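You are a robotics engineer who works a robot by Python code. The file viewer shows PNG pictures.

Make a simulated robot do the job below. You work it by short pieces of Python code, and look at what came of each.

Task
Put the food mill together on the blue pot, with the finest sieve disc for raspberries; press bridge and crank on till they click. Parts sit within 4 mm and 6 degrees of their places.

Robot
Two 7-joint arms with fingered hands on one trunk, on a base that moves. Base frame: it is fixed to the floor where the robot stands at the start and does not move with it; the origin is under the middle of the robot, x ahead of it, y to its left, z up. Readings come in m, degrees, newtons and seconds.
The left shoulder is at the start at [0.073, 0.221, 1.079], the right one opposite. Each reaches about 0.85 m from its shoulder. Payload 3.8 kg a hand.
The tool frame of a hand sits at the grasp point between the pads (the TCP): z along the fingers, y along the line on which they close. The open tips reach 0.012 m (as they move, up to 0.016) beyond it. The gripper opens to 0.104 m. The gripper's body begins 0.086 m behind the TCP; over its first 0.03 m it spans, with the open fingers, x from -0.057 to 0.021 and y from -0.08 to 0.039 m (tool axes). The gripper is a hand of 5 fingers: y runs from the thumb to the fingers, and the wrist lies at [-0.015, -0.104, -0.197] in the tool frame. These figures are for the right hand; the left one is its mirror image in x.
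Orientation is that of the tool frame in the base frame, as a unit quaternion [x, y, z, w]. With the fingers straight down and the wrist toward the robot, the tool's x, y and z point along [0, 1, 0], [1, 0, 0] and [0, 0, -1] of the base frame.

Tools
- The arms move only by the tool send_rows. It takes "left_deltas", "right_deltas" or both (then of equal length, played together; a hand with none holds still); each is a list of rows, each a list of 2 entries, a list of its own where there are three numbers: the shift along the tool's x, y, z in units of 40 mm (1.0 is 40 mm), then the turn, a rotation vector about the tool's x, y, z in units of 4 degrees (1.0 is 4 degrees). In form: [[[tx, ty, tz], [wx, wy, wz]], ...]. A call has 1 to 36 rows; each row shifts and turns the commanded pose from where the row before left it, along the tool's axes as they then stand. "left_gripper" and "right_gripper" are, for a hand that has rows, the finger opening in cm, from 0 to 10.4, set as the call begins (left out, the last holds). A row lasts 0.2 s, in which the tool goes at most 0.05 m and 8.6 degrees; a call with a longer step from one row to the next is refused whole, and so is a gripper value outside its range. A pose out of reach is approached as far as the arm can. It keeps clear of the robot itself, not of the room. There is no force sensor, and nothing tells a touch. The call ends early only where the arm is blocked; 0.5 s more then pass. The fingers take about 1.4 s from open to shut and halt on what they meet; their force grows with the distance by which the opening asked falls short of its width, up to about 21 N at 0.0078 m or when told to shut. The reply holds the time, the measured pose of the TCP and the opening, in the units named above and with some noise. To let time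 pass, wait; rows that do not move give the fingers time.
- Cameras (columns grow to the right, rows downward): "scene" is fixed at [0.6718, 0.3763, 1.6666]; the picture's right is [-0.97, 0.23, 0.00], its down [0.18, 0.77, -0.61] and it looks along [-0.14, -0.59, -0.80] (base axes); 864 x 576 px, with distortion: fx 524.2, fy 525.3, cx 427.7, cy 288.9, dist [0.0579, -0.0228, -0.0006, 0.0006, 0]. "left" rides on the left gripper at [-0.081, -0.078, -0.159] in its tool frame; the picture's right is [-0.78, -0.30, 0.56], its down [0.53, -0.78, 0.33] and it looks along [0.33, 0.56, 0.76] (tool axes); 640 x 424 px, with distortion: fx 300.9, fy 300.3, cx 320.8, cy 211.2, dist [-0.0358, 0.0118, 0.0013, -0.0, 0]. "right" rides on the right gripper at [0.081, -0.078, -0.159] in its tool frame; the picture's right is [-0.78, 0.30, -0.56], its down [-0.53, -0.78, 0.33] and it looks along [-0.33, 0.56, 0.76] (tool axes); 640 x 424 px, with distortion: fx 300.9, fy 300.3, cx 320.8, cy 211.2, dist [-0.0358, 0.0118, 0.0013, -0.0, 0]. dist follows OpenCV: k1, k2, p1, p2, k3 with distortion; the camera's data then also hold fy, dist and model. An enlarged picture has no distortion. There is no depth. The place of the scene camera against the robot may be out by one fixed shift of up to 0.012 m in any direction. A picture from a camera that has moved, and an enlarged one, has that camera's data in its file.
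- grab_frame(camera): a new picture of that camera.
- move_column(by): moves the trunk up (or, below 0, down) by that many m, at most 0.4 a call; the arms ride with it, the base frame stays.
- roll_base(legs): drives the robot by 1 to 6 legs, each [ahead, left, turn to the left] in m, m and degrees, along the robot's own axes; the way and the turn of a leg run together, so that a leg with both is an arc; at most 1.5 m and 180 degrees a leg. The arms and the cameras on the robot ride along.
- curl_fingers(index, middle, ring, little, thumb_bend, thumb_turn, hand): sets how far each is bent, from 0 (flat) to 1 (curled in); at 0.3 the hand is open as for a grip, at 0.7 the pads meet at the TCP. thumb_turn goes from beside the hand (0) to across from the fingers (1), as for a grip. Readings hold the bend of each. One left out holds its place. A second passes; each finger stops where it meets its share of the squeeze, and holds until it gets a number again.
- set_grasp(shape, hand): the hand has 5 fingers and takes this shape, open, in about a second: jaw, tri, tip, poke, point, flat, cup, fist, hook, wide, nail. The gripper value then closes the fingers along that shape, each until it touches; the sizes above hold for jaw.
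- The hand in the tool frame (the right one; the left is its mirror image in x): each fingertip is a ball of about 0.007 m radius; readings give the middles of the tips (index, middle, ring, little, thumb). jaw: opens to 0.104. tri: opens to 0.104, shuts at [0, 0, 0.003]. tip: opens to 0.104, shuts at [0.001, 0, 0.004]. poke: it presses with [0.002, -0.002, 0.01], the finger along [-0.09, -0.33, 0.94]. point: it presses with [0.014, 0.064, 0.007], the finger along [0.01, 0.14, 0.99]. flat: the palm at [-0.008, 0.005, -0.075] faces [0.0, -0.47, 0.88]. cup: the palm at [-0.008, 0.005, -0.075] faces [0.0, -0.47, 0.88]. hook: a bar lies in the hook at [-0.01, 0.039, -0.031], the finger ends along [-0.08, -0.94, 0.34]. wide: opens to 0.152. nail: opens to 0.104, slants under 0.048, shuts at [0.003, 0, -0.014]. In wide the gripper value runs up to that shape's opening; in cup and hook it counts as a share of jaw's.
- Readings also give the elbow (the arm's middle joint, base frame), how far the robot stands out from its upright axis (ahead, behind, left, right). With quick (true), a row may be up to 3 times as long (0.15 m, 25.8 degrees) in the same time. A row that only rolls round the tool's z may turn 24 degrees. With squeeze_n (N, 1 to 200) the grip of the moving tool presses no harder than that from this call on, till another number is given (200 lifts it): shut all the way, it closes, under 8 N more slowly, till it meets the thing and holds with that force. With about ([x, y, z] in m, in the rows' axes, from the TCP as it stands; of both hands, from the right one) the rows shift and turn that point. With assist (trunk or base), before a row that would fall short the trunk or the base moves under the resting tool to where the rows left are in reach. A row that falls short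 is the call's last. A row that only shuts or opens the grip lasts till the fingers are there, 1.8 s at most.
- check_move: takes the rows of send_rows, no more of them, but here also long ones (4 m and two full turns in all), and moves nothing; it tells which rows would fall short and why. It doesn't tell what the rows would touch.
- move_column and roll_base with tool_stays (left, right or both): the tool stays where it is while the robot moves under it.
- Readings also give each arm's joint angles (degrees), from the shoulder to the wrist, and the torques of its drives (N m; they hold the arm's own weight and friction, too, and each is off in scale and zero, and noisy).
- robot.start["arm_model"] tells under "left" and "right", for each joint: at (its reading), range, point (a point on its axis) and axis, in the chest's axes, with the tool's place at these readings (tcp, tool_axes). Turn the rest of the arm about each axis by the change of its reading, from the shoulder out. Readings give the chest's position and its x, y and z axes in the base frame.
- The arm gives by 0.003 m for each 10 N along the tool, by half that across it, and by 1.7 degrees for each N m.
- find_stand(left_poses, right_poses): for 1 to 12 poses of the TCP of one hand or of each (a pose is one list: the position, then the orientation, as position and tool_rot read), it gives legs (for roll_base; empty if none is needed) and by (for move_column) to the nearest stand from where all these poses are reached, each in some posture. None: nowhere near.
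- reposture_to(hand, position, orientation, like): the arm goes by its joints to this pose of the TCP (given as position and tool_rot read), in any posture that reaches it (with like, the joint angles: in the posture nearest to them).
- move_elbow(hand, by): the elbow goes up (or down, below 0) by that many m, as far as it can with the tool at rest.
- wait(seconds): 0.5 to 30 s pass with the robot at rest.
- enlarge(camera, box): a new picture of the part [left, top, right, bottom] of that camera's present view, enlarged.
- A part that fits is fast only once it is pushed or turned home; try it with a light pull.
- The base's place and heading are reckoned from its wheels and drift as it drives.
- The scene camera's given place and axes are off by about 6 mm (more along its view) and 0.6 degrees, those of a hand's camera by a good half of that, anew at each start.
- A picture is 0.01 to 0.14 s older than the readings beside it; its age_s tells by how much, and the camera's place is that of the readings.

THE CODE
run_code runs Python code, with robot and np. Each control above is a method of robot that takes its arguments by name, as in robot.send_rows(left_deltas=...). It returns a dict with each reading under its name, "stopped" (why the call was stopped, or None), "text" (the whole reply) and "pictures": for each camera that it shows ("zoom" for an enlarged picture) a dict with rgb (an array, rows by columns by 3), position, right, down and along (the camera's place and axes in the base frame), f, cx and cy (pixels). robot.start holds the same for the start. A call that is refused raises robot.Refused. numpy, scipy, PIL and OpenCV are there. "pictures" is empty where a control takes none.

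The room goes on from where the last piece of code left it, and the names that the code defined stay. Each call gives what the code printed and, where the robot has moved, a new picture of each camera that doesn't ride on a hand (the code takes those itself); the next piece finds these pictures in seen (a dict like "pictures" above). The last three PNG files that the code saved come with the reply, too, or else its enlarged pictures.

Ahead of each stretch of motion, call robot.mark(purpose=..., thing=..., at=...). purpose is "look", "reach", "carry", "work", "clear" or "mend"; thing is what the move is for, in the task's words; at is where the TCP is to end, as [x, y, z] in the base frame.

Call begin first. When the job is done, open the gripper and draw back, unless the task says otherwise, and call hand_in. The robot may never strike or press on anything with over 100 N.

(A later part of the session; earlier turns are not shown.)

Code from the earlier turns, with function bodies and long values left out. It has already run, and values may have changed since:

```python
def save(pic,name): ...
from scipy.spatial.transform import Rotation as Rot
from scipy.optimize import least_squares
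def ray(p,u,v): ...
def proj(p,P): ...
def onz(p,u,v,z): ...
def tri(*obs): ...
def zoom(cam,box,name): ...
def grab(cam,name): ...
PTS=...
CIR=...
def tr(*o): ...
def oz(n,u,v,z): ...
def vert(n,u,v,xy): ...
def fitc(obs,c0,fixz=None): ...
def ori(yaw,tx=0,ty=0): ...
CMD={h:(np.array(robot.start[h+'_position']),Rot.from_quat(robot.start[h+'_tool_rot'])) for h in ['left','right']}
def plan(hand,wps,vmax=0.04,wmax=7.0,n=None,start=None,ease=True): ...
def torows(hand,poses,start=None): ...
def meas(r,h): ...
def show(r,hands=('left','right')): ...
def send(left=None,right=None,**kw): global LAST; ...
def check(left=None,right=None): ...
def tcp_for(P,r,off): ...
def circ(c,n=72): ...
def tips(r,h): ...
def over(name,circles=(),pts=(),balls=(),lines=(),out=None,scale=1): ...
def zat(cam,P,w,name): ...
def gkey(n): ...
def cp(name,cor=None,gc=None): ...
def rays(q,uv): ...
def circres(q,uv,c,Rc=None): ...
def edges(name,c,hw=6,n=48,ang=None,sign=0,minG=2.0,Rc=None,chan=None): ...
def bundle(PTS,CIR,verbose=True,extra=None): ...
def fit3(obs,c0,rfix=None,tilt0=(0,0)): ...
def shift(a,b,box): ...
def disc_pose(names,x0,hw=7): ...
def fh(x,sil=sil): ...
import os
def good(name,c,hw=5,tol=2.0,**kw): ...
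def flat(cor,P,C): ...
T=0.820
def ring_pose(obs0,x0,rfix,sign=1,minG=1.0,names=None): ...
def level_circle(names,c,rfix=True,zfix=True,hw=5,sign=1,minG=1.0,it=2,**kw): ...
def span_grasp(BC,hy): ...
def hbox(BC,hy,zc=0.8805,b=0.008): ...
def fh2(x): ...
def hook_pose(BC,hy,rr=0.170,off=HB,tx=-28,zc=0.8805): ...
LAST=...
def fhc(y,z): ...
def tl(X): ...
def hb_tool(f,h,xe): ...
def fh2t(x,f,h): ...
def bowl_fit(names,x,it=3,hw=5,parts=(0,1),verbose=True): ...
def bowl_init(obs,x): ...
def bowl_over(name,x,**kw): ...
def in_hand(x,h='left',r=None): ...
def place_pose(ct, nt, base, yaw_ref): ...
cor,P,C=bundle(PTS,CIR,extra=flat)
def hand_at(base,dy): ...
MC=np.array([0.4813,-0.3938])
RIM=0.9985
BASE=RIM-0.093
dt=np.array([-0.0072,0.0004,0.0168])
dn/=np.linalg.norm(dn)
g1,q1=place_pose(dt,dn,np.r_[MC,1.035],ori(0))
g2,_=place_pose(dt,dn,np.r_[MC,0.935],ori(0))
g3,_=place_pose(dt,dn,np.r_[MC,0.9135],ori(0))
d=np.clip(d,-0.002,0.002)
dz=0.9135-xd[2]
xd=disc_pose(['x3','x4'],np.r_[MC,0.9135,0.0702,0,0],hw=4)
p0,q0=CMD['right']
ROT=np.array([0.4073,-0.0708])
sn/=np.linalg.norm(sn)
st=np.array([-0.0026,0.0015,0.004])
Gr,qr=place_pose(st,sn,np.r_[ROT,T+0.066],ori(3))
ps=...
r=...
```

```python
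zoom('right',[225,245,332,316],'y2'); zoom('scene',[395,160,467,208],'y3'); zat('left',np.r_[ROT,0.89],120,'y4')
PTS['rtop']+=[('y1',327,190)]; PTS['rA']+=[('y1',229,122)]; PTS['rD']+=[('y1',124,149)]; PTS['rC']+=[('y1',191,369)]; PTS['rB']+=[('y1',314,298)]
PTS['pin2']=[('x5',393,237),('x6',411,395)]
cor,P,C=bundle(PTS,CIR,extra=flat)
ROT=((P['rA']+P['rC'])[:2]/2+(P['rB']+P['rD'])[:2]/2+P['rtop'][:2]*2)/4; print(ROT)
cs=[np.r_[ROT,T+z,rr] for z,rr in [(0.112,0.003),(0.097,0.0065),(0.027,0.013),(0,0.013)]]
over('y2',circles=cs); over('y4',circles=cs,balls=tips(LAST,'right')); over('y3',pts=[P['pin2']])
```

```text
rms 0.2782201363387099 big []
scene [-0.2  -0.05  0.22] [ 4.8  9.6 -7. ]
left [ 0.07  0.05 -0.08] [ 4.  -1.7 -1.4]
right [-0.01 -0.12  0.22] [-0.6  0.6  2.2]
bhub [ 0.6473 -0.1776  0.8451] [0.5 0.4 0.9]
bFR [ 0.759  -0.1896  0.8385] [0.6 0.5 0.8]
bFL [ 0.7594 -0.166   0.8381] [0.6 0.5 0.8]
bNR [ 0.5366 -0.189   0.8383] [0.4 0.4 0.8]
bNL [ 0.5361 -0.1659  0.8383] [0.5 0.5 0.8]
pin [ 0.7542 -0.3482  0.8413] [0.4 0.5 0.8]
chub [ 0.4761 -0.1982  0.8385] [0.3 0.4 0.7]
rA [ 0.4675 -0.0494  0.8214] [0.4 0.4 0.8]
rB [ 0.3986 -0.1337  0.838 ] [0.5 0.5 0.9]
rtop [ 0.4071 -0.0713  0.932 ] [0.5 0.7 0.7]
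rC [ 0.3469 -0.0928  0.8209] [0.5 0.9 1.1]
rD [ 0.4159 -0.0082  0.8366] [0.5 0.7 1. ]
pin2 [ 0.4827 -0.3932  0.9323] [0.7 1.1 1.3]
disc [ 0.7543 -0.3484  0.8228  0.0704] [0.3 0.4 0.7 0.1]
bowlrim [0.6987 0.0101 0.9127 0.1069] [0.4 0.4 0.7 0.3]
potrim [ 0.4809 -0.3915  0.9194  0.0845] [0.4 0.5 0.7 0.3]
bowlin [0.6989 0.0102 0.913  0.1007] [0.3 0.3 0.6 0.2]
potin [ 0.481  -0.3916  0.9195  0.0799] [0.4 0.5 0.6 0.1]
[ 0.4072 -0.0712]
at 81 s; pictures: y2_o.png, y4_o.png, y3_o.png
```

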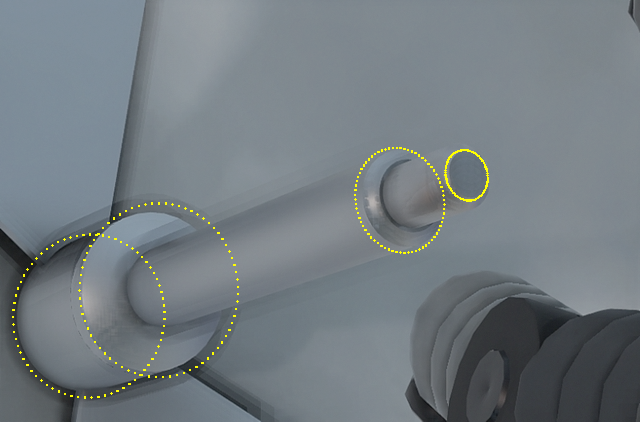

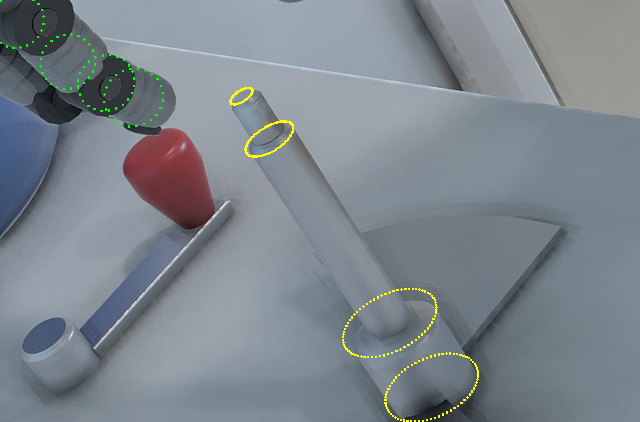

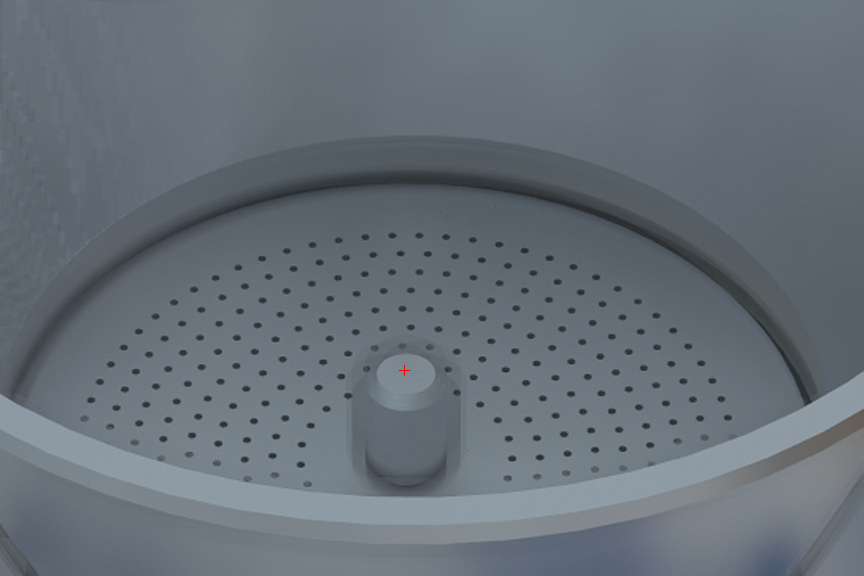

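```python
Gr,qr=place_pose(st,sn,np.r_[ROT,T+0.066],ori(3))
r=send(right=plan('right',[(Gr+[-0.0005,-0.0005,0],qr)],vmax=0.018))
p,q=meas(r,'right'); print('shaft in tool',q.inv().apply(np.r_[ROT,T+0.066]-p),r['right_fingertips'])
zoom('right',[200,180,400,340],'y5'); cs=[np.r_[ROT,T+z,rr] for z,rr in [(0.112,0.003),(0.097,0.006),(0.066,0.006),(0.027,0.0125),(0,0.0125)]]
over('y5',circles=cs,balls=tips(r,'right')); os.remove('y5.png')
```

```text
t 82.1 stopped None chest [0.0348, 0.0003, 1.0871]
right [ 0.4057 -0.0703  0.8887] err mm [ 0.9 -1.3 -1.1] rot [-0.22 -0.1   0.16] open 0.0328 elbow [0.2756, -0.387, 1.2129] q [-40.6, 140.7, 59.7, 142.6, 61.4, -72.8, 104.9]
shaft in tool [-0.0009  0.0013  0.0028] [[0.0048, 0.0245, 0.0036], [-0.012, 0.0237, 0.0042], [-0.0276, 0.025, 0.0001], [-0.0421, 0.027, -0.0118], [0.0003, -0.0251, 0.0029]]
at 82 s; pictures: scene, y5_o.png
```

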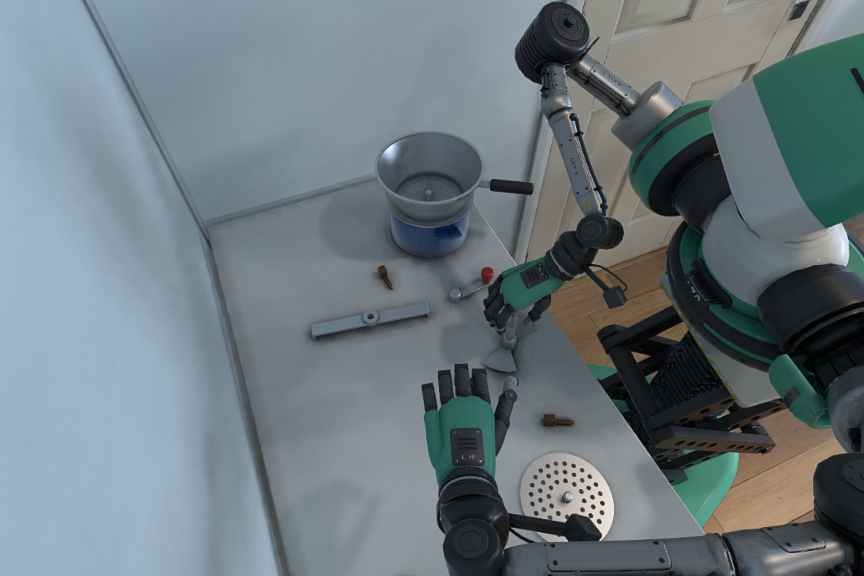

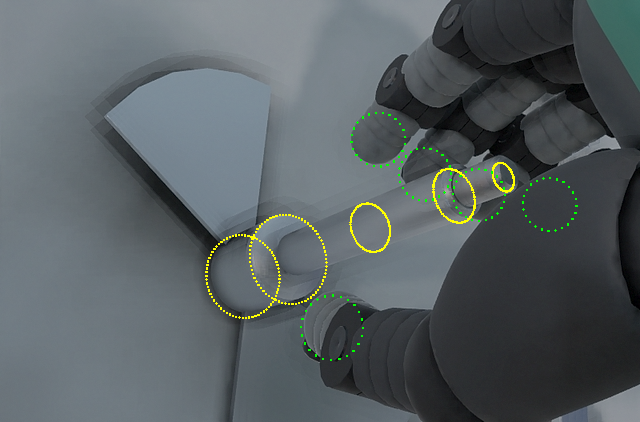

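```python
p0,q0=CMD['right']
r=send(right=[(p0+[0,0.0012,0],q0)]*6,right_gripper=0.4,squeeze_n=12)
print(r['right_fingertips'],r['right_bend'])
zoom('right',[200,180,400,340],'y6'); zat('left',np.r_[ROT,0.88],130,'y7')
over('y6',circles=cs,balls=tips(r,'right')); over('y7',circles=cs); os.remove('y6.png'); os.remove('y7.png')
```

```text
t 83.8 stopped None chest [0.0347, 0.0004, 1.0871]
right [ 0.4059 -0.0671  0.889 ] err mm [ 1.1  0.7 -0.8] rot [-0.22 -0.1   0.16] open 0.0082 elbow [0.2758, -0.3823, 1.2123] q [-40.6, 140.9, 59.8, 142.4, 61.6, -72.8, 104.9]
[[0.0053, 0.0093, 0.0027], [-0.0117, 0.0094, 0.0025], [-0.0268, 0.0058, -0.0003], [-0.0429, 0.008, -0.0117], [-0.0001, -0.0073, 0.0022]] [0.69, 0.68, 0.7, 0.7, 0.68, 1.0]
at 84 s; pictures: scene, y6_o.png, y7_o.png
```

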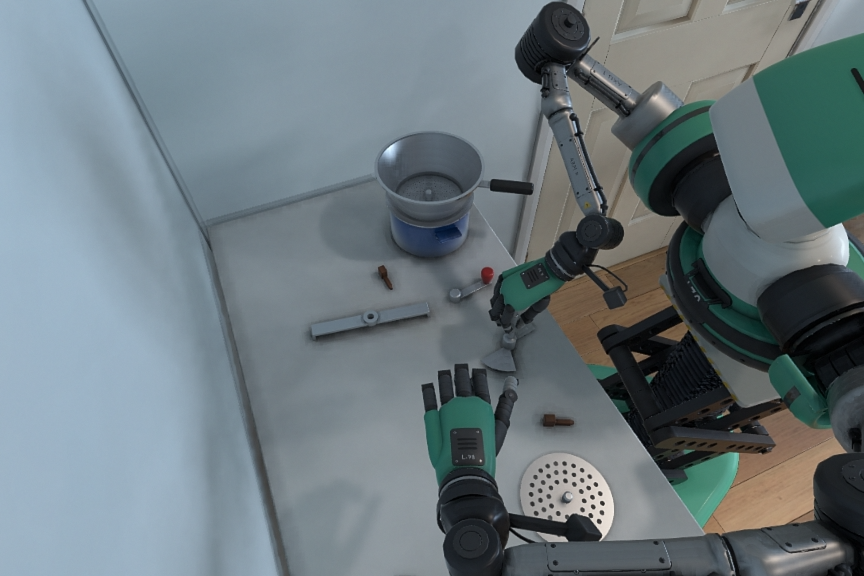

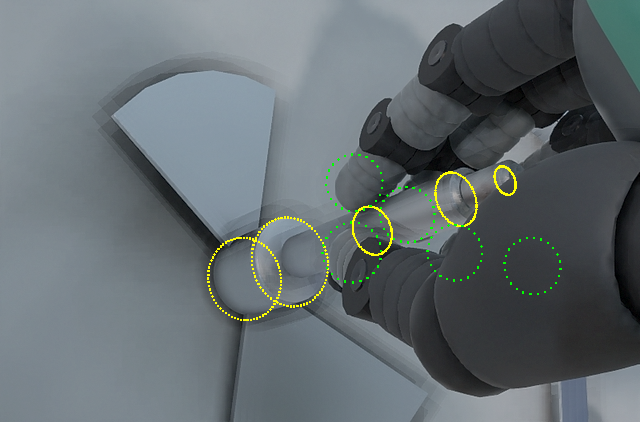

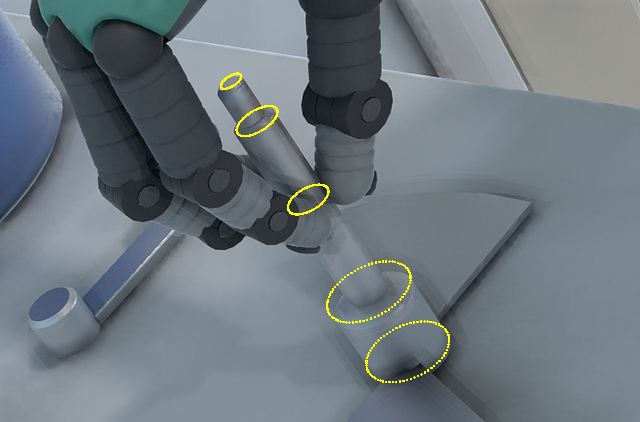

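```python
robot.mark(purpose='carry',thing='rotor',at=[0.481,-0.391,0.983])
p0,q0=CMD['right']
r=send(right=plan('right',[(p0+[0.003,0,0.04],q0)],vmax=0.015)); print(r['right_fingertips'],r['right_bend'])
p,q=meas(r,'right'); gp=p+q.apply([-0.003,0.003,0.003])
zoom('right',[200,180,400,340],'z1'); zat('left',gp+[0,0,-0.01],140,'z2'); zat('scene',gp+[0,0,-0.02],110,'z3')
```

```text
t 85.3 stopped None chest [0.0348, 0.0003, 1.0871]
right [ 0.4092 -0.0684  0.9304] err mm [ 1.4 -0.6  0.6] rot [-0.22 -0.26  0.16] open 0.0054 elbow [0.2584, -0.3934, 1.229] q [-35.6, 138.7, 63.7, 141.2, 70.3, -73.1, 99.1]
[[0.0054, 0.0093, 0.0044], [-0.0113, 0.0099, 0.0036], [-0.0266, 0.0051, 0.0], [-0.043, 0.0064, -0.012], [0.0002, -0.0084, 0.0026]] [0.69, 0.68, 0.71, 0.71, 0.69, 1.0]
at 85 s; pictures: scene, z1.png, z2.png, z3.png
```

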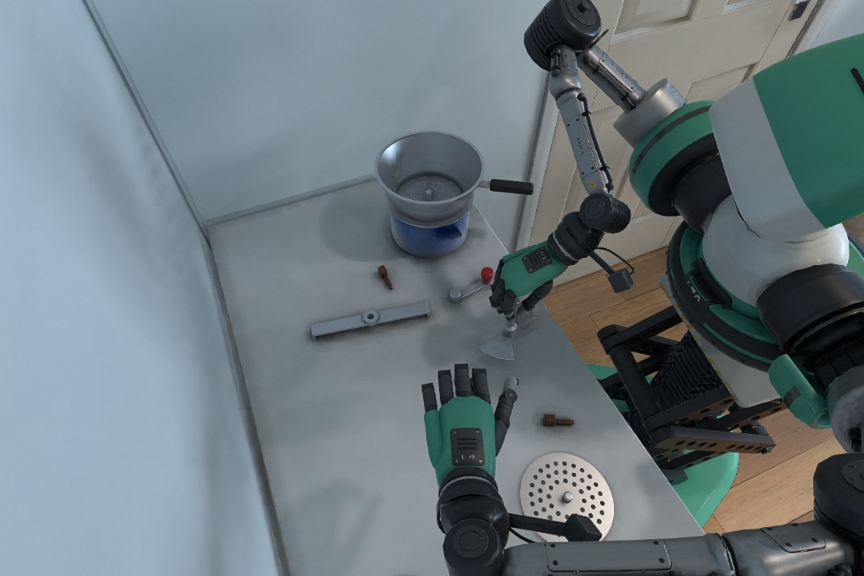

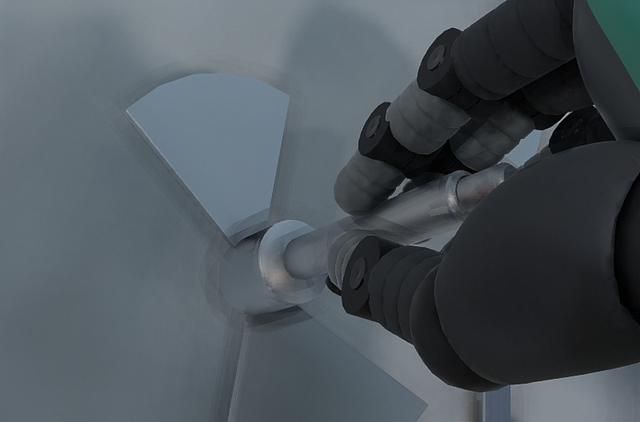

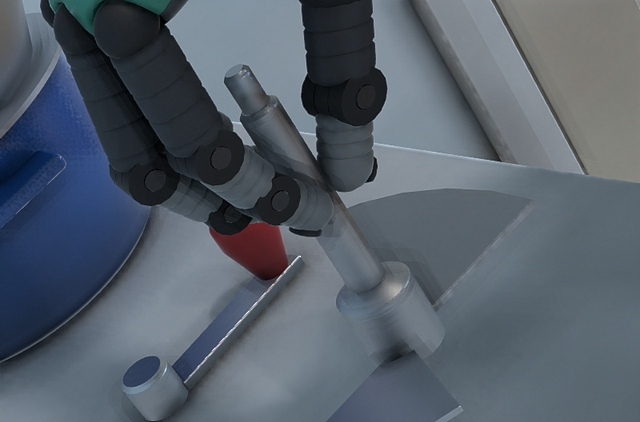

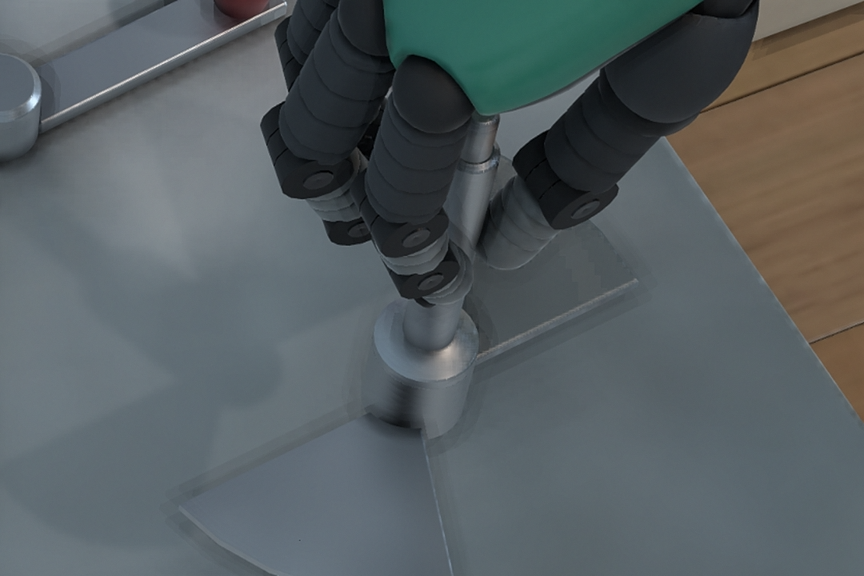

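```python
O=np.r_[ROT,T]; RM={k:P[k]-O for k in ['rA','rB','rC','rD']}
RM['rA'],RM['rC']=(lambda a,c:((a+c*[-1,-1,1])/2,(c+a*[-1,-1,1])/2))(RM['rA'],RM['rC'])
RM['rB'],RM['rD']=(lambda a,c:((a+c*[-1,-1,1])/2,(c+a*[-1,-1,1])/2))(RM['rB'],RM['rD'])
RM['top']=np.array([0,0,P['rtop'][2]-T]); print(RM)
def rigid(model,obs,x0):
    Q={n:cp(n) for n,_,_,_ in obs}
    def f(x):
        Rr=Rot.from_rotvec(x[3:]); return np.concatenate([(proj(Q[n],x[:3]+Rr.apply(model[k]))[0]-[u,v])/Q[n]['f']*np.linalg.norm(x[:3]-Q[n]['position'])*1000 for n,k,u,v in obs])
    s=least_squares(f,x0,x_scale=[1e-3]*3+[.01]*3); x=s.x; n_=Rot.from_rotvec(x[3:]).apply([0,0,1])
    print('origin',x[:3],'axis',n_,'tilt',np.degrees(np.arccos(n_[2])).round(1),'yaw',np.degrees(x[5]).round(1),'res mm',s.fun.round(1))
    return x
xr=rigid(RM,[('z1','rA',290,94),('z1','rD',126,109),('z1','rB',428,405),('z2','top',237,71),('z2','rC',533,199),('z2','rD',463,409),('z3','rA',178,507),('z3','rC',638,280)],np.r_[O+[0,0,0.04],0,0,0])
p,q=meas(LAST,'right'); rt_=q.inv().apply(xr[:3]-p); rn_=q.inv().apply(Rot.from_rotvec(xr[3:]).apply([0,0,1])); print(rt_,rn_)
```

```text
{'rA': array([0.0603, 0.0217, 0.0011]), 'rB': array([-0.0087, -0.0627,  0.0173]), 'rC': array([-0.0603, -0.0217,  0.0011]), 'rD': array([0.0087, 0.0627, 0.0173]), 'top': array([0.   , 0.   , 0.112])}
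origin [ 0.4115 -0.0742  0.8598] axis [-0.0153  0.0422  0.999 ] tilt 2.6 yaw -4.7 res mm [-0.9  0.3 -1.6  0.7 -1.4 -0.3  0.2 -0.5 -1.2 -0.6 -1.7  0.4 -0.1 -0.8 -0.   0. ]
[-0.0035 -0.0019  0.0708] [ 0.009   0.0413 -0.9991]
at 85 s; pictures: none, as the robot has not moved
```

```python
PN=P['pin2'].copy()
rt_=np.array([-0.003,-0.001,0.0705]); rn_=np.array([-0.005,0.045,-0.999]); rn_/=np.linalg.norm(rn_)
def rot_at(b): return place_pose(rt_,rn_,b,ori(3))
p0,q0=CMD['right']
w=[rot_at([0.425,-0.10,0.95]),rot_at([0.46,-0.23,1.028]),rot_at([0.48,-0.375,1.025]),rot_at(np.r_[PN[:2],0.99]),rot_at(np.r_[PN[:2],0.945])]
ps=plan('right',w,vmax=0.03); print(len(ps))
r=check(right=ps+plan('right',[rot_at(np.r_[PN[:2],0.915])],start=ps[-1]))
if 'every row is in reach' in r:
    r=send(right=ps); print(r['right_fingertips'],r['right_bend'])
    zoom('right',[200,180,400,380],'A1'); zat('left',np.r_[PN[:2],1.02],107,'A2'); zoom('scene',[375,120,485,215],'A3')
```

```text
19
every row is in reach
right fingertips at the last pose, as now bent (base frame): [[0.489, -0.384, 0.982], [0.491, -0.401, 0.982], [0.487, -0.418, 0.986], [0.488, -0.433, 0.998], [0.471, -0.391, 0.982]]
t 89.7 stopped None chest [0.0336, 0.001, 1.0901]
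right [ 0.4805 -0.3895  1.0158] err mm [0.2 0.5 0.3] rot [-0.19  0.23 -0.  ] open 0.0059 elbow [0.0868, -0.5143, 1.0744] q [-21.8, 85.6, 59.1, 117.4, 83.5, -76.8, 21.3]
[[0.0056, 0.0085, 0.0029], [-0.0113, 0.0099, 0.0036], [-0.0266, 0.0051, 0.0], [-0.043, 0.0064, -0.012], [0.0002, -0.0084, 0.0026]] [0.69, 0.68, 0.71, 0.71, 0.68, 1.0]
at 90 s; pictures: scene, A1.png, A2.png, A3.png
```

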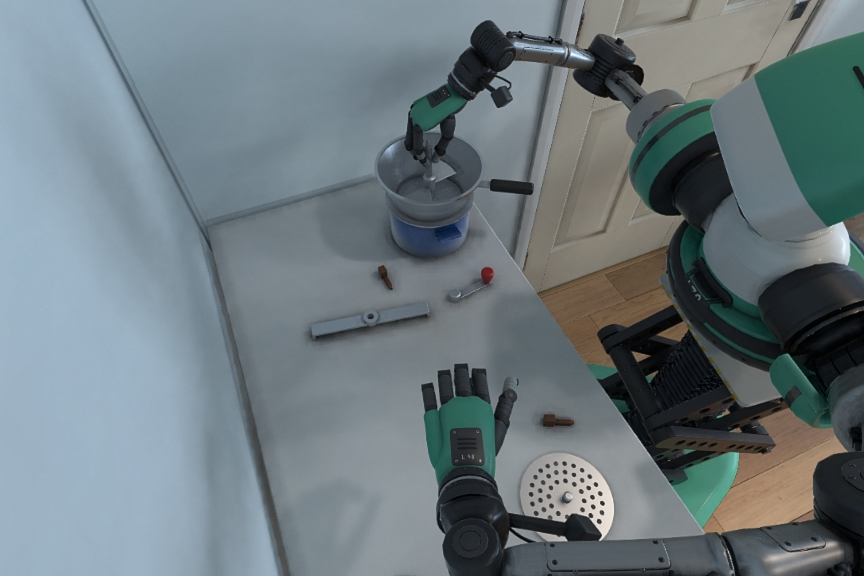

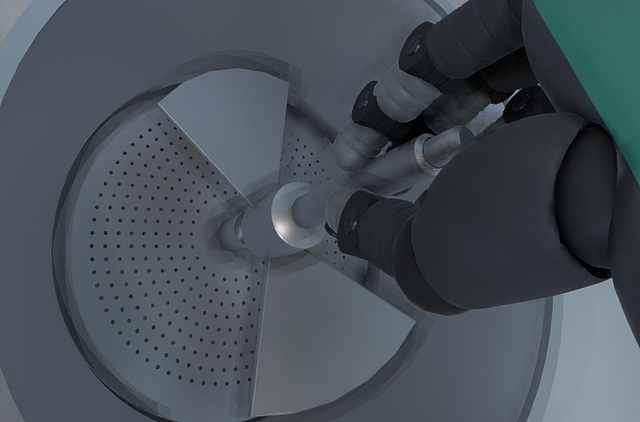

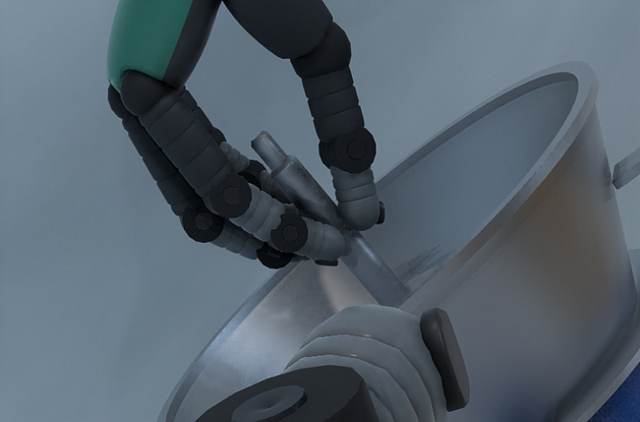

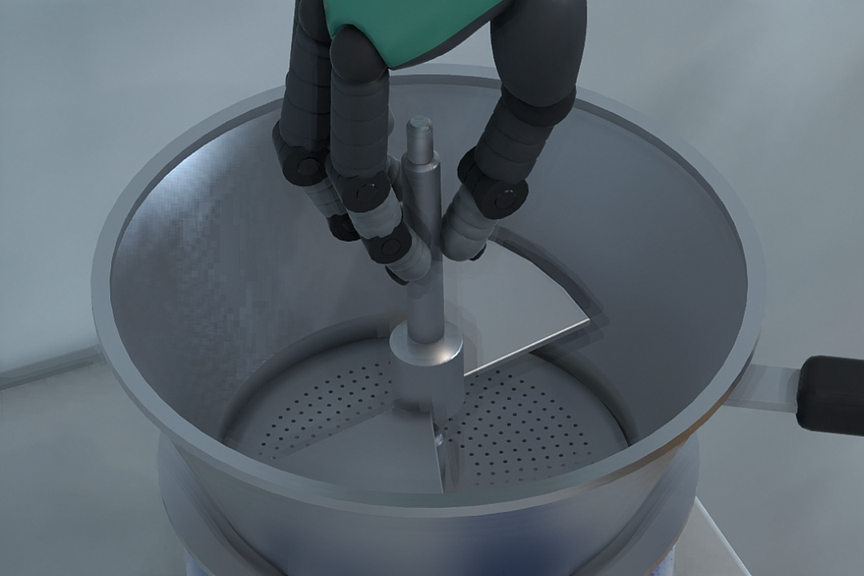

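```python
RM['hubtop']=np.array([0,0,0.027])
obs=[('A1','rA',288,82),('A1','rD',158,104),('A1','rB',414,321),('A1','rC',253,416),('A1','top',466,136),('A2','top',260,138),('A3','top',419,121),('A3','rC',589,319)]
xr=rigid(RM,obs,np.r_[PN[:2],0.945,0,0,-0.1])
def rot_over(name,xr,extra=()):
    Rr=Rot.from_rotvec(xr[3:]); a=np.linspace(0,2*np.pi,49); E=np.c_[np.cos(a),np.sin(a),0*a]
    over(name,lines=[xr[:3]+Rr.apply(E*rr+[0,0,z]) for z,rr in [(0.112,0.003),(0.097,0.006),(0.027,0.0125),(0,0.0125)]],circles=list(extra),pts=[xr[:3]+Rr.apply(RM[k]) for k in ['rA','rB','rC','rD']])
zoom('right',[250,255,357,326],'A4'); zoom('scene',[395,155,467,203],'A5')
pc=[np.r_[PN,0.0045],np.r_[PN[:2],PN[2]-0.002,0.0065],np.r_[PN[:2],PN[2]-0.0187,0.0065]]
rot_over('A4',xr,pc); rot_over('A5',xr,pc); rot_over('A1',xr,pc); print(xr[:2]-PN[:2])
```

```text
origin [ 0.4818 -0.3969  0.9443] axis [0.021  0.0326 0.9992] tilt 2.2 yaw -1.4 res mm [ 0.2 -0.1 -0.1  0.4 -0.2  0.1 -0.8  0.5 -0.9  0.9 -2.3 -0.5 -0.2  0.2 -1.3 -0.2]
[-0.0009 -0.0037]
at 90 s; pictures: A4_o.png, A5_o.png, A1_o.png
```

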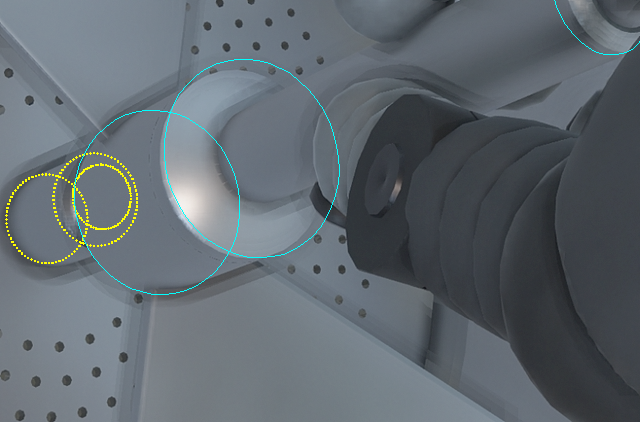

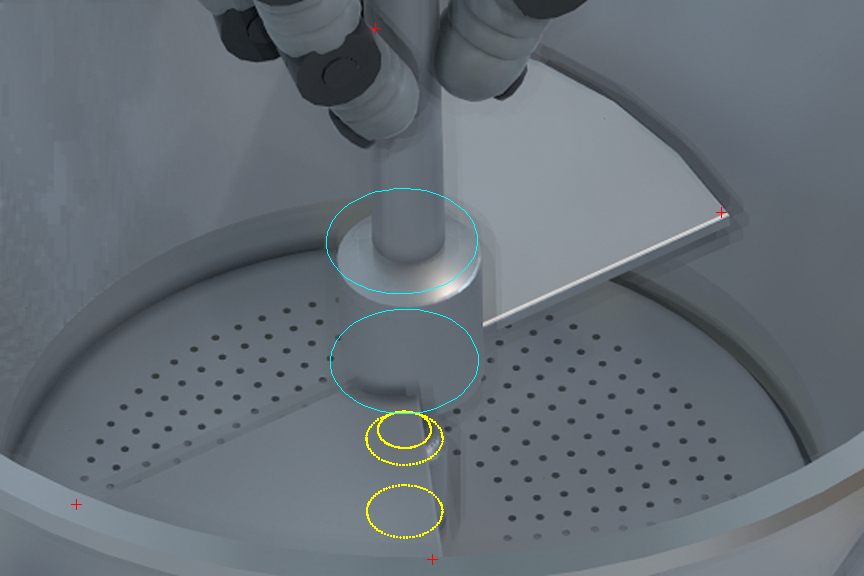

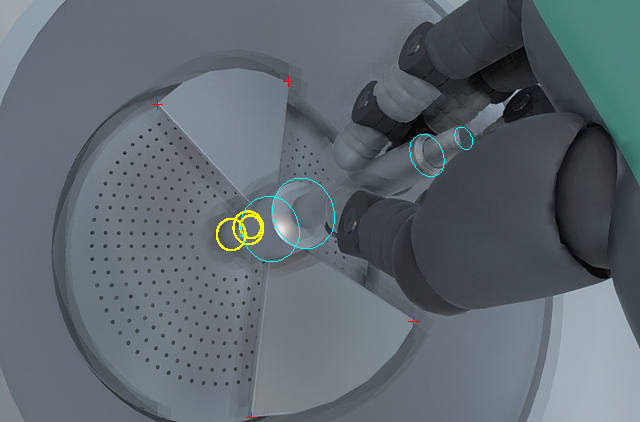

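```python
obs=[o for o in obs if o[0]!='A2']+[('A5','rC',728,214)]
xr=rigid(RM,obs,xr)
# hub size from the earlier table views
print(fitc({'y2':[(80,295),(150,211),(152,373),(100,240),(100,350)],'g1':[(358,338),(400,374),(443,345)]},[ROT[0],ROT[1],T+0.025,0.012]))
print(fitc({'A4':[(163,160),(230,70),(240,258),(180,100),(190,235)],'A5':[(338,256),(410,306),(482,256)]},[PN[0],PN[1],0.969,0.012]))
rot_over('A4',xr,pc); rot_over('A5',xr,pc); print(xr[:2]-PN[:2])
```

```text
origin [ 0.4816 -0.3964  0.945 ] axis [0.0246 0.031  0.9992] tilt 2.3 yaw -1.6 res mm [ 0.2 -0.3 -0.2 -0.2 -0.2  0.2 -1.   0.6 -0.4  0.2 -0.4 -0.2 -0.8 -0.5 -0.7 -0.5]
(array([ 0.4072, -0.0714,  0.8446,  0.0122]), array([-0. , -1. ,  0.8,  1.7, -1.2,  0.3, -0.6, -0.2]))
(array([ 0.4817, -0.3958,  0.9688,  0.0117]), array([ 4.9, -2.5,  0.8,  2.1,  0.3,  2.1, -5.9, -5. ]))
[-0.0011 -0.0032]
at 90 s; pictures: A4_o.png, A5_o.png
```

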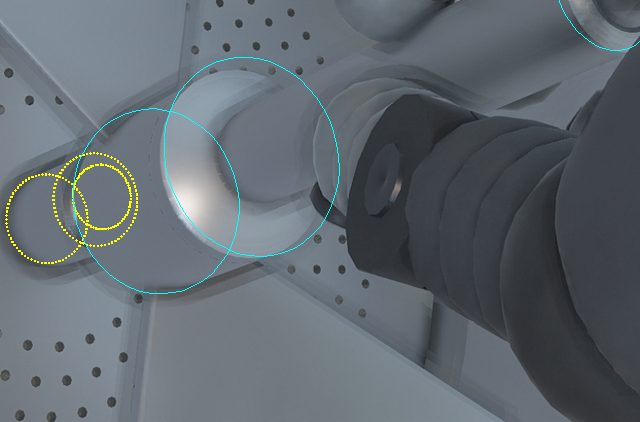

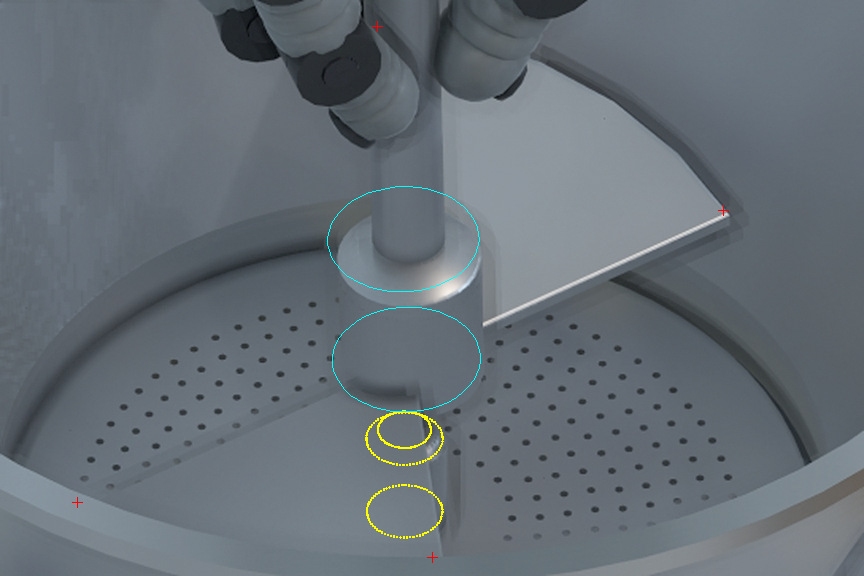

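```python
def retarget(hand,pt,nv,target,gain=1.0):
    # move the commanded pose so that the held point pt goes to target and its axis nv comes upright
    p0,q0=CMD[hand]; ax=np.cross(nv,[0,0,1.]); dR=Rot.from_rotvec(ax*gain)
    return np.array(target)+dR.apply(p0-np.array(pt)), dR*q0
nv=np.array([0.023,0.030,0.9993]); bp=np.array([0.4812,-0.3964,0.9445])
g,q=retarget('right',bp,nv,[0.4826,-0.3931,0.9355])
r=send(right=plan('right',[(g,q)],vmax=0.004,wmax=1.0,ease=False))
zoom('right',[200,180,400,380],'A1'); zoom('scene',[375,120,485,215],'A3'); zoom('right',[250,255,357,326],'A4'); zoom('scene',[395,155,467,203],'A5')
xe=np.r_[0.4826,-0.3931,0.9355,0,0,xr[5]]
def rot_over(name,xr,extra=()):
    Rr=Rot.from_rotvec(xr[3:]); a=np.linspace(0,2*np.pi,49); E=np.c_[np.cos(a),np.sin(a),0*a]
    over(name,lines=[xr[:3]+Rr.apply(E*rr+[0,0,z]) for z,rr in [(0.112,0.003),(0.097,0.006),(0.0246,0.012),(0,0.012)]],circles=list(extra),pts=[xr[:3]+Rr.apply(RM[k]) for k in ['rA','rB','rC','rD']])
rot_over('A4',xe,pc); rot_over('A3',xe,pc); rot_over('A1',xe,pc)
```

```text
t 90.7 stopped None chest [0.0333, 0.001, 1.0901]
right [ 0.4803 -0.3893  1.006 ] err mm [ 0.2 -0.5 -0.6] rot [ 0.24 -0.02 -0.03] open 0.0059 elbow [0.08, -0.5133, 1.0622] q [-22.0, 82.8, 58.4, 118.7, 82.9, -74.6, 21.2]
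at 91 s; pictures: scene, A4_o.png, A3_o.png, A1_o.png
```

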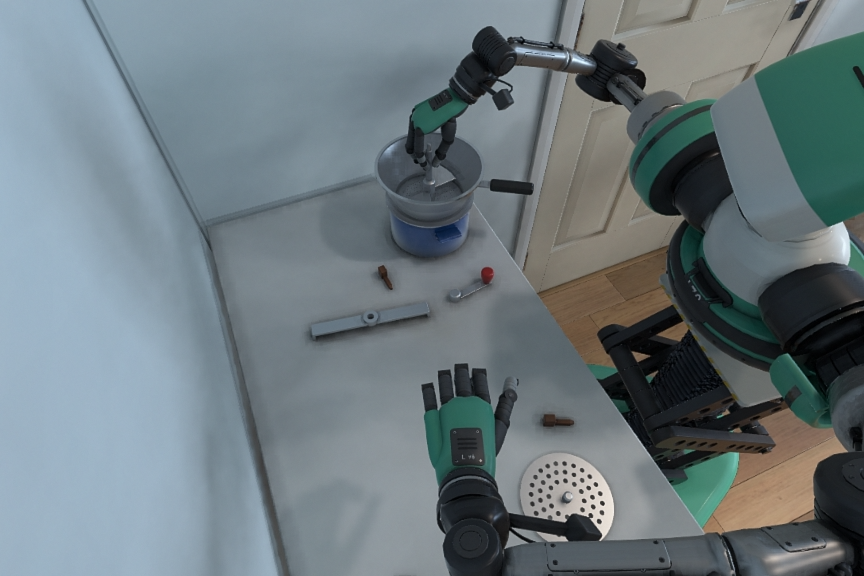

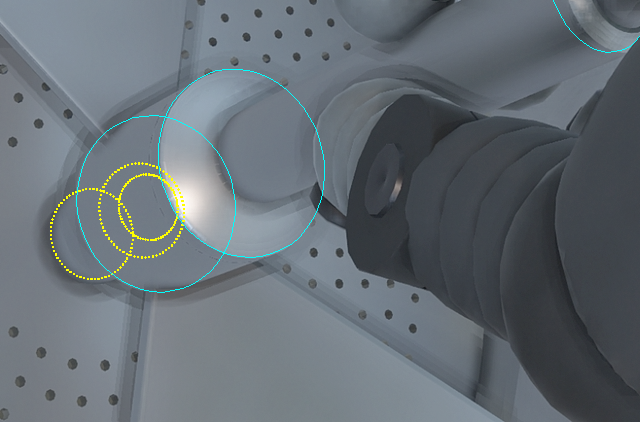

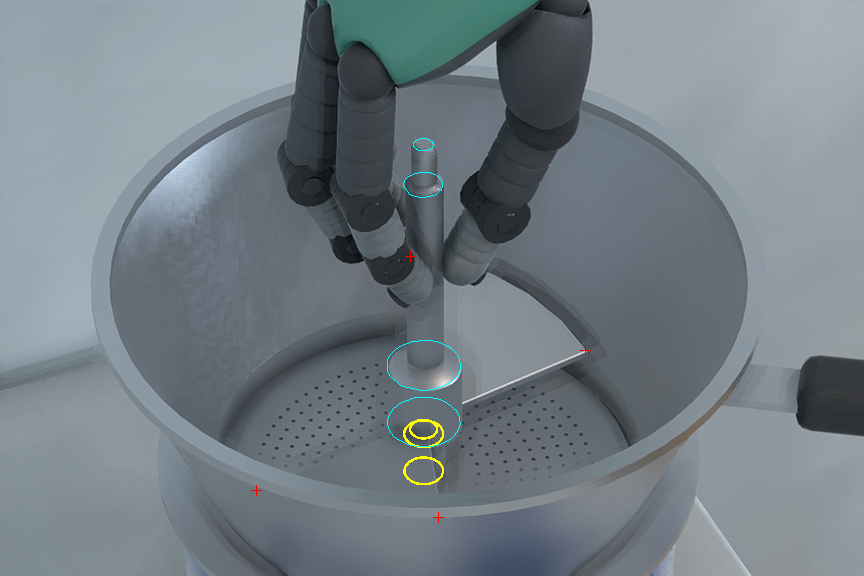

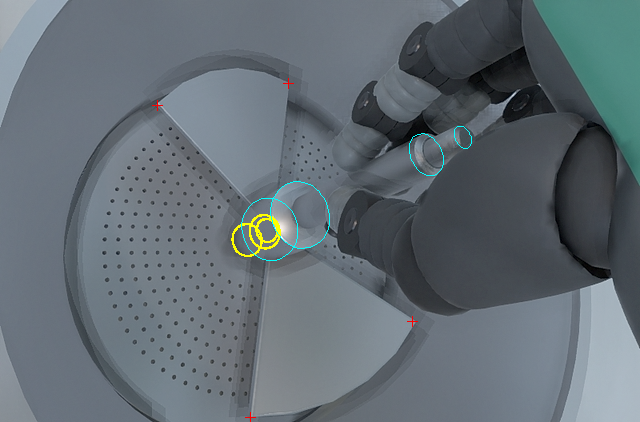

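```python
p0,q0=CMD['right']; d=np.array([0.0005,0.0003,0])
r=send(right=plan('right',[(p0+d+[0,0,-0.002],q0),(p0+d+[0,0,-0.0205],q0)],vmax=0.004)); print(r['right_fingertips'])
zoom('right',[200,180,400,380],'A1'); zoom('scene',[375,120,485,215],'A3')
xe=np.r_[0.4826,-0.3931,0.915,0,0,xr[5]]
rot_over('A3',xe); rot_over('A1',xe); os.remove('A3.png')
```

```text
t 92.6 stopped None chest [0.0333, 0.0009, 1.0901]
right [ 0.4818 -0.3892  0.986 ] err mm [ 1.2 -0.7 -0.1] rot [ 0.24 -0.02 -0.03] open 0.0059 elbow [0.0745, -0.513, 1.0558] q [-23.0, 81.2, 56.6, 120.0, 80.8, -72.5, 21.4]
[[0.0056, 0.0085, 0.0029], [-0.0113, 0.0099, 0.0036], [-0.0266, 0.0051, 0.0], [-0.043, 0.0064, -0.012], [0.0002, -0.0084, 0.0026]]
at 93 s; pictures: scene, A1.png, A3_o.png, A1_o.png
```

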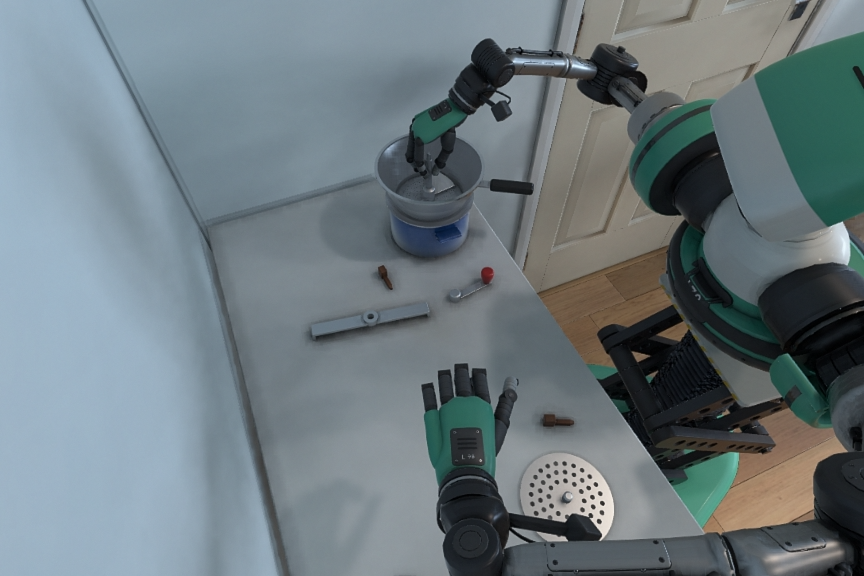

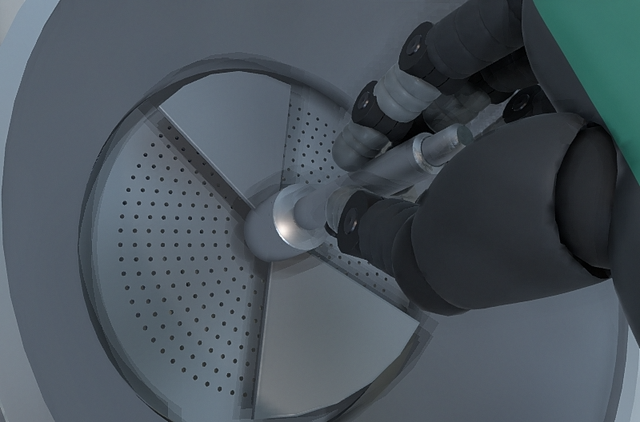

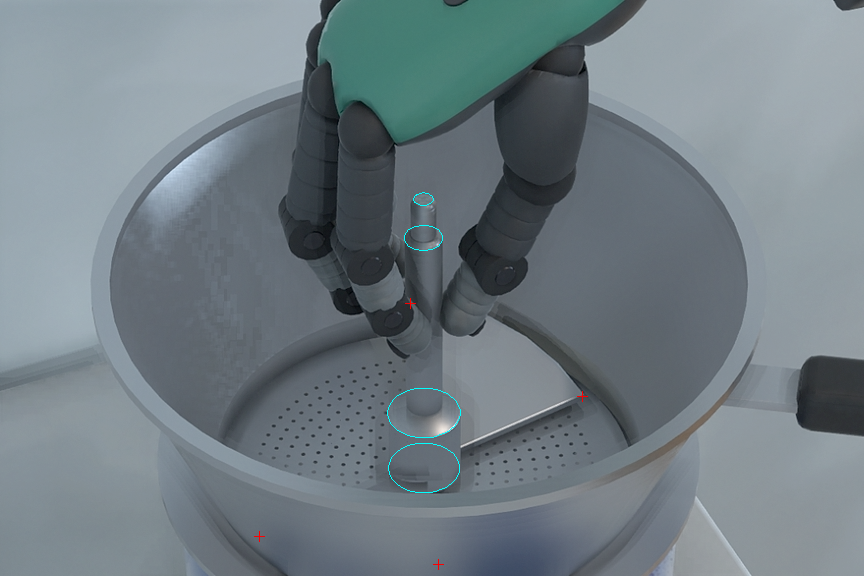

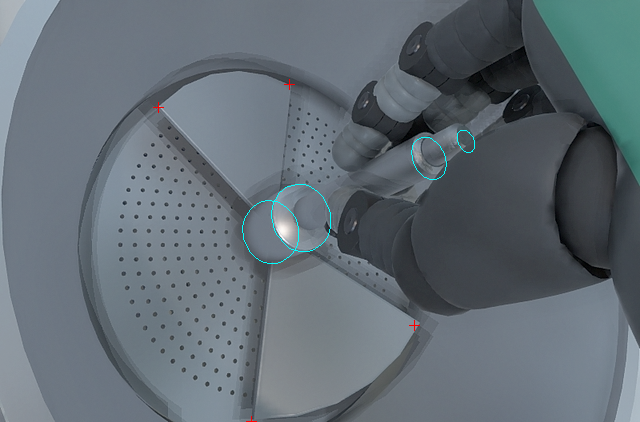

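```python
p0,q0=CMD['right']
r=send(right=[(p0+[-0.0005,0,-0.0018],q0)])
robot.mark(purpose='clear',thing='rotor',at=list(map(float,p0+[0,0,0.07])))
LAST=r=robot.set_grasp(shape='tri',hand='right'); show(r,['right']); print(r['right_fingertips'],r['right_bend'])
zoom('right',[200,180,400,380],'B1'); zoom('scene',[375,120,485,215],'B2'); zat('left',np.r_[PN[:2],1.0],120,'B3')
xe=np.r_[0.4826,-0.3931,0.9135,0,0,xr[5]]
rot_over('B1',xe); rot_over('B2',xe,[np.r_[MC,RIM,0.1006]]); rot_over('B3',xe,[np.r_[MC,RIM,0.1006]])
```

```text
t 93.0 stopped None chest [0.0333, 0.0009, 1.0901]
right [ 0.481  -0.3892  0.9843] err mm [ 0.9 -0.7  0. ] rot [ 0.24 -0.02 -0.03] open 0.0059 elbow [0.0727, -0.513, 1.0536] q [-23.1, 80.9, 56.5, 120.2, 80.5, -72.4, 21.4]
t 93.9 stopped None chest [0.0332, 0.001, 1.0901]
right [ 0.4813 -0.3892  0.9843] err mm [ 1.2 -0.7  0. ] rot [ 0.24 -0.02 -0.03] open 0.098 elbow [0.0727, -0.513, 1.0536] q [-23.1, 81.0, 56.4, 120.2, 80.5, -72.3, 21.4]
[[0.0089, 0.0539, 0.0042], [-0.0088, 0.0565, 0.0051], [-0.0245, -0.0078, -0.0533], [-0.0368, -0.0089, -0.0595], [0.0001, -0.0542, 0.0028]] [0.33, 0.32, 0.94, 0.94, 0.33, 0.97]
at 94 s; pictures: scene, B1_o.png, B2_o.png, B3_o.png
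```

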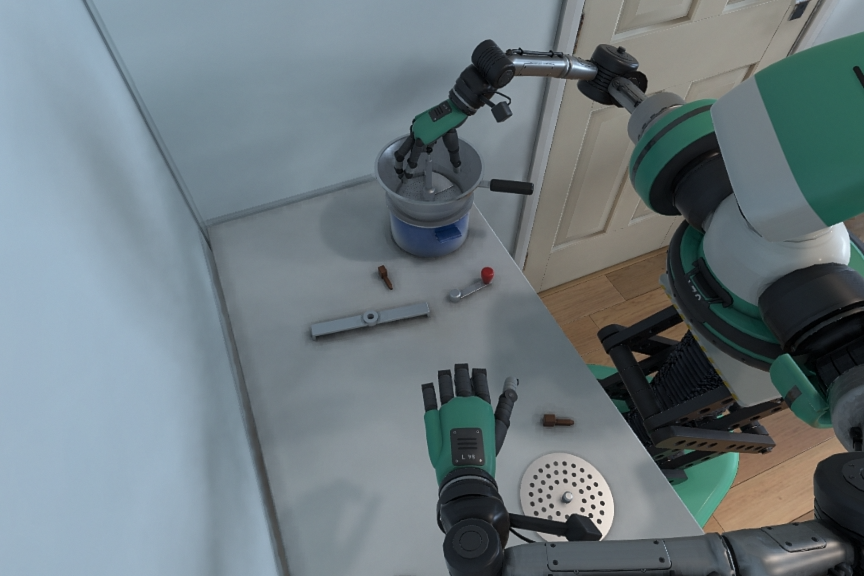

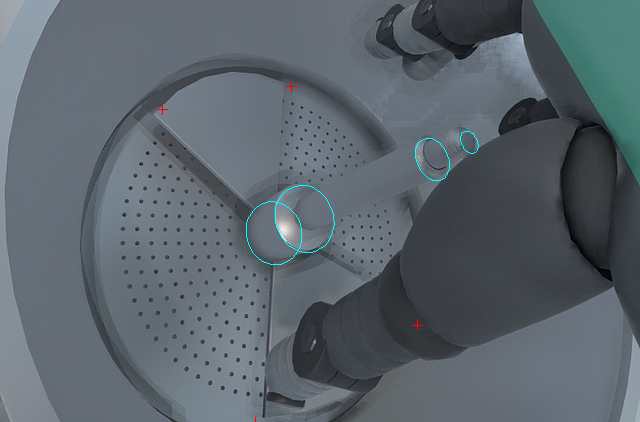

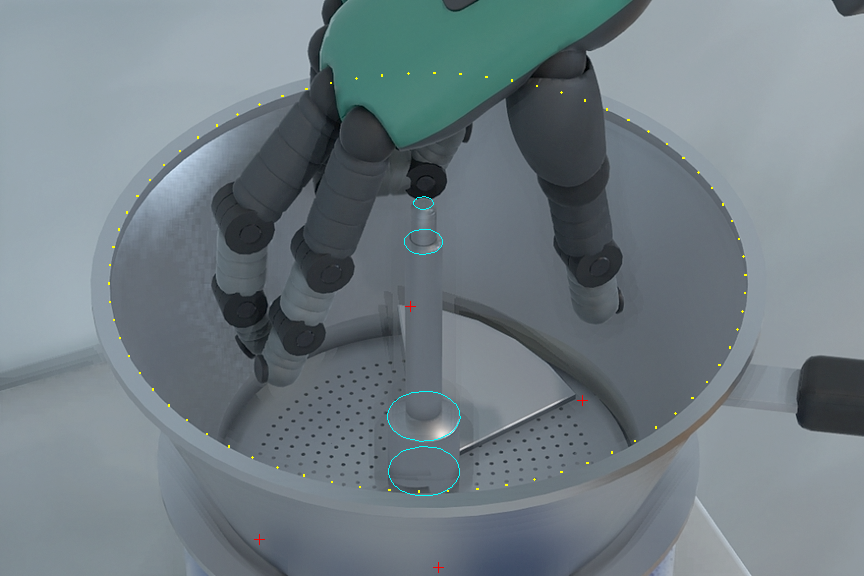

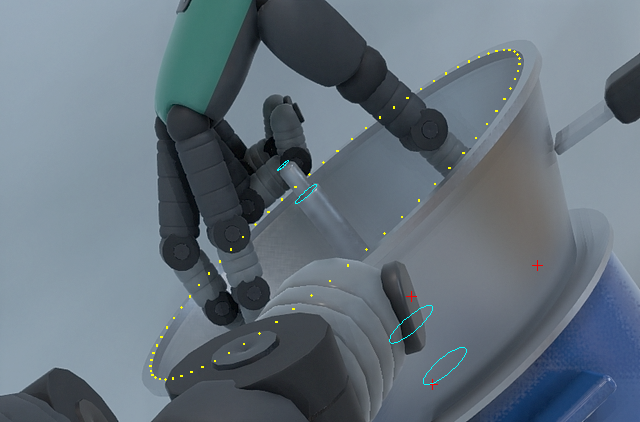

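```python
BRc=(P['bFR']+P['bFL']+P['bNR']+P['bNL'])/4; dv=(P['bFR']+P['bFL']-P['bNR']-P['bNL']); byaw=np.degrees(np.arctan2(dv[1],dv[0])); print(BRc,byaw,np.linalg.norm(dv)/2)
BH=(P['bhub'][:2]+BRc[:2])/2
qb=ori(byaw-90,tx=0); Gbr=np.r_[BH,0.8362]-qb.apply([0,0,0.0038])
p0,q0=CMD['right']
ps=plan('right',[(p0+[0,0,0.055],q0),(p0+[0.02,0.025,0.075],ori(-10)),([0.60,-0.24,1.01],ori(-62)),(Gbr+[0,0,0.05],qb)],vmax=0.04,wmax=7.8)
print(len(ps)); r=check(right=ps+plan('right',[(Gbr,qb)],start=ps[-1]))
if 'every row is in reach' in r:
    robot.mark(purpose='reach',thing='bridge',at=list(map(float,Gbr)))
    r=send(right=ps,right_gripper=4.4); print(r['right_fingertips'])
    grab('right','R5'); zoom('right',[200,200,380,340],'C1'); zat('left',np.r_[BH,0.85],150,'C2')
    hc=[np.r_[BH,0.845,0.013],np.r_[BH,0.845,0.0066]]
    over('C1',circles=hc,balls=tips(r,'right')); over('C2',circles=hc,balls=tips(r,'right')); os.remove('C1.png'); os.remove('C2.png')
```

```text
[ 0.6478 -0.1776  0.8383] -0.10729793157853076 0.2228700885592124
16
every row is in reach
right fingertips at the last pose, as now bent (base frame): [[0.657, -0.233, 0.836], [0.639, -0.234, 0.835], [0.624, -0.17, 0.893], [0.612, -0.17, 0.899], [0.648, -0.122, 0.837]]
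t 98.9 stopped None chest [0.0343, 0.0004, 1.0881]
right [ 0.6469 -0.1786  0.8896] err mm [-0.6 -1.  -0.4] rot [-0.23  0.23 -0.24] open 0.0442 elbow [0.3613, -0.2596, 1.1084] q [109.7, 13.0, -102.7, 53.8, 72.9, -108.7, 126.0]
[[0.0083, 0.029, 0.0046], [-0.0092, 0.0287, 0.0037], [-0.0251, -0.0071, -0.0549], [-0.0355, -0.0076, -0.061], [-0.0003, -0.0301, 0.0028]]
at 99 s; pictures: scene, R5.png, C1_o.png, C2_o.png
```

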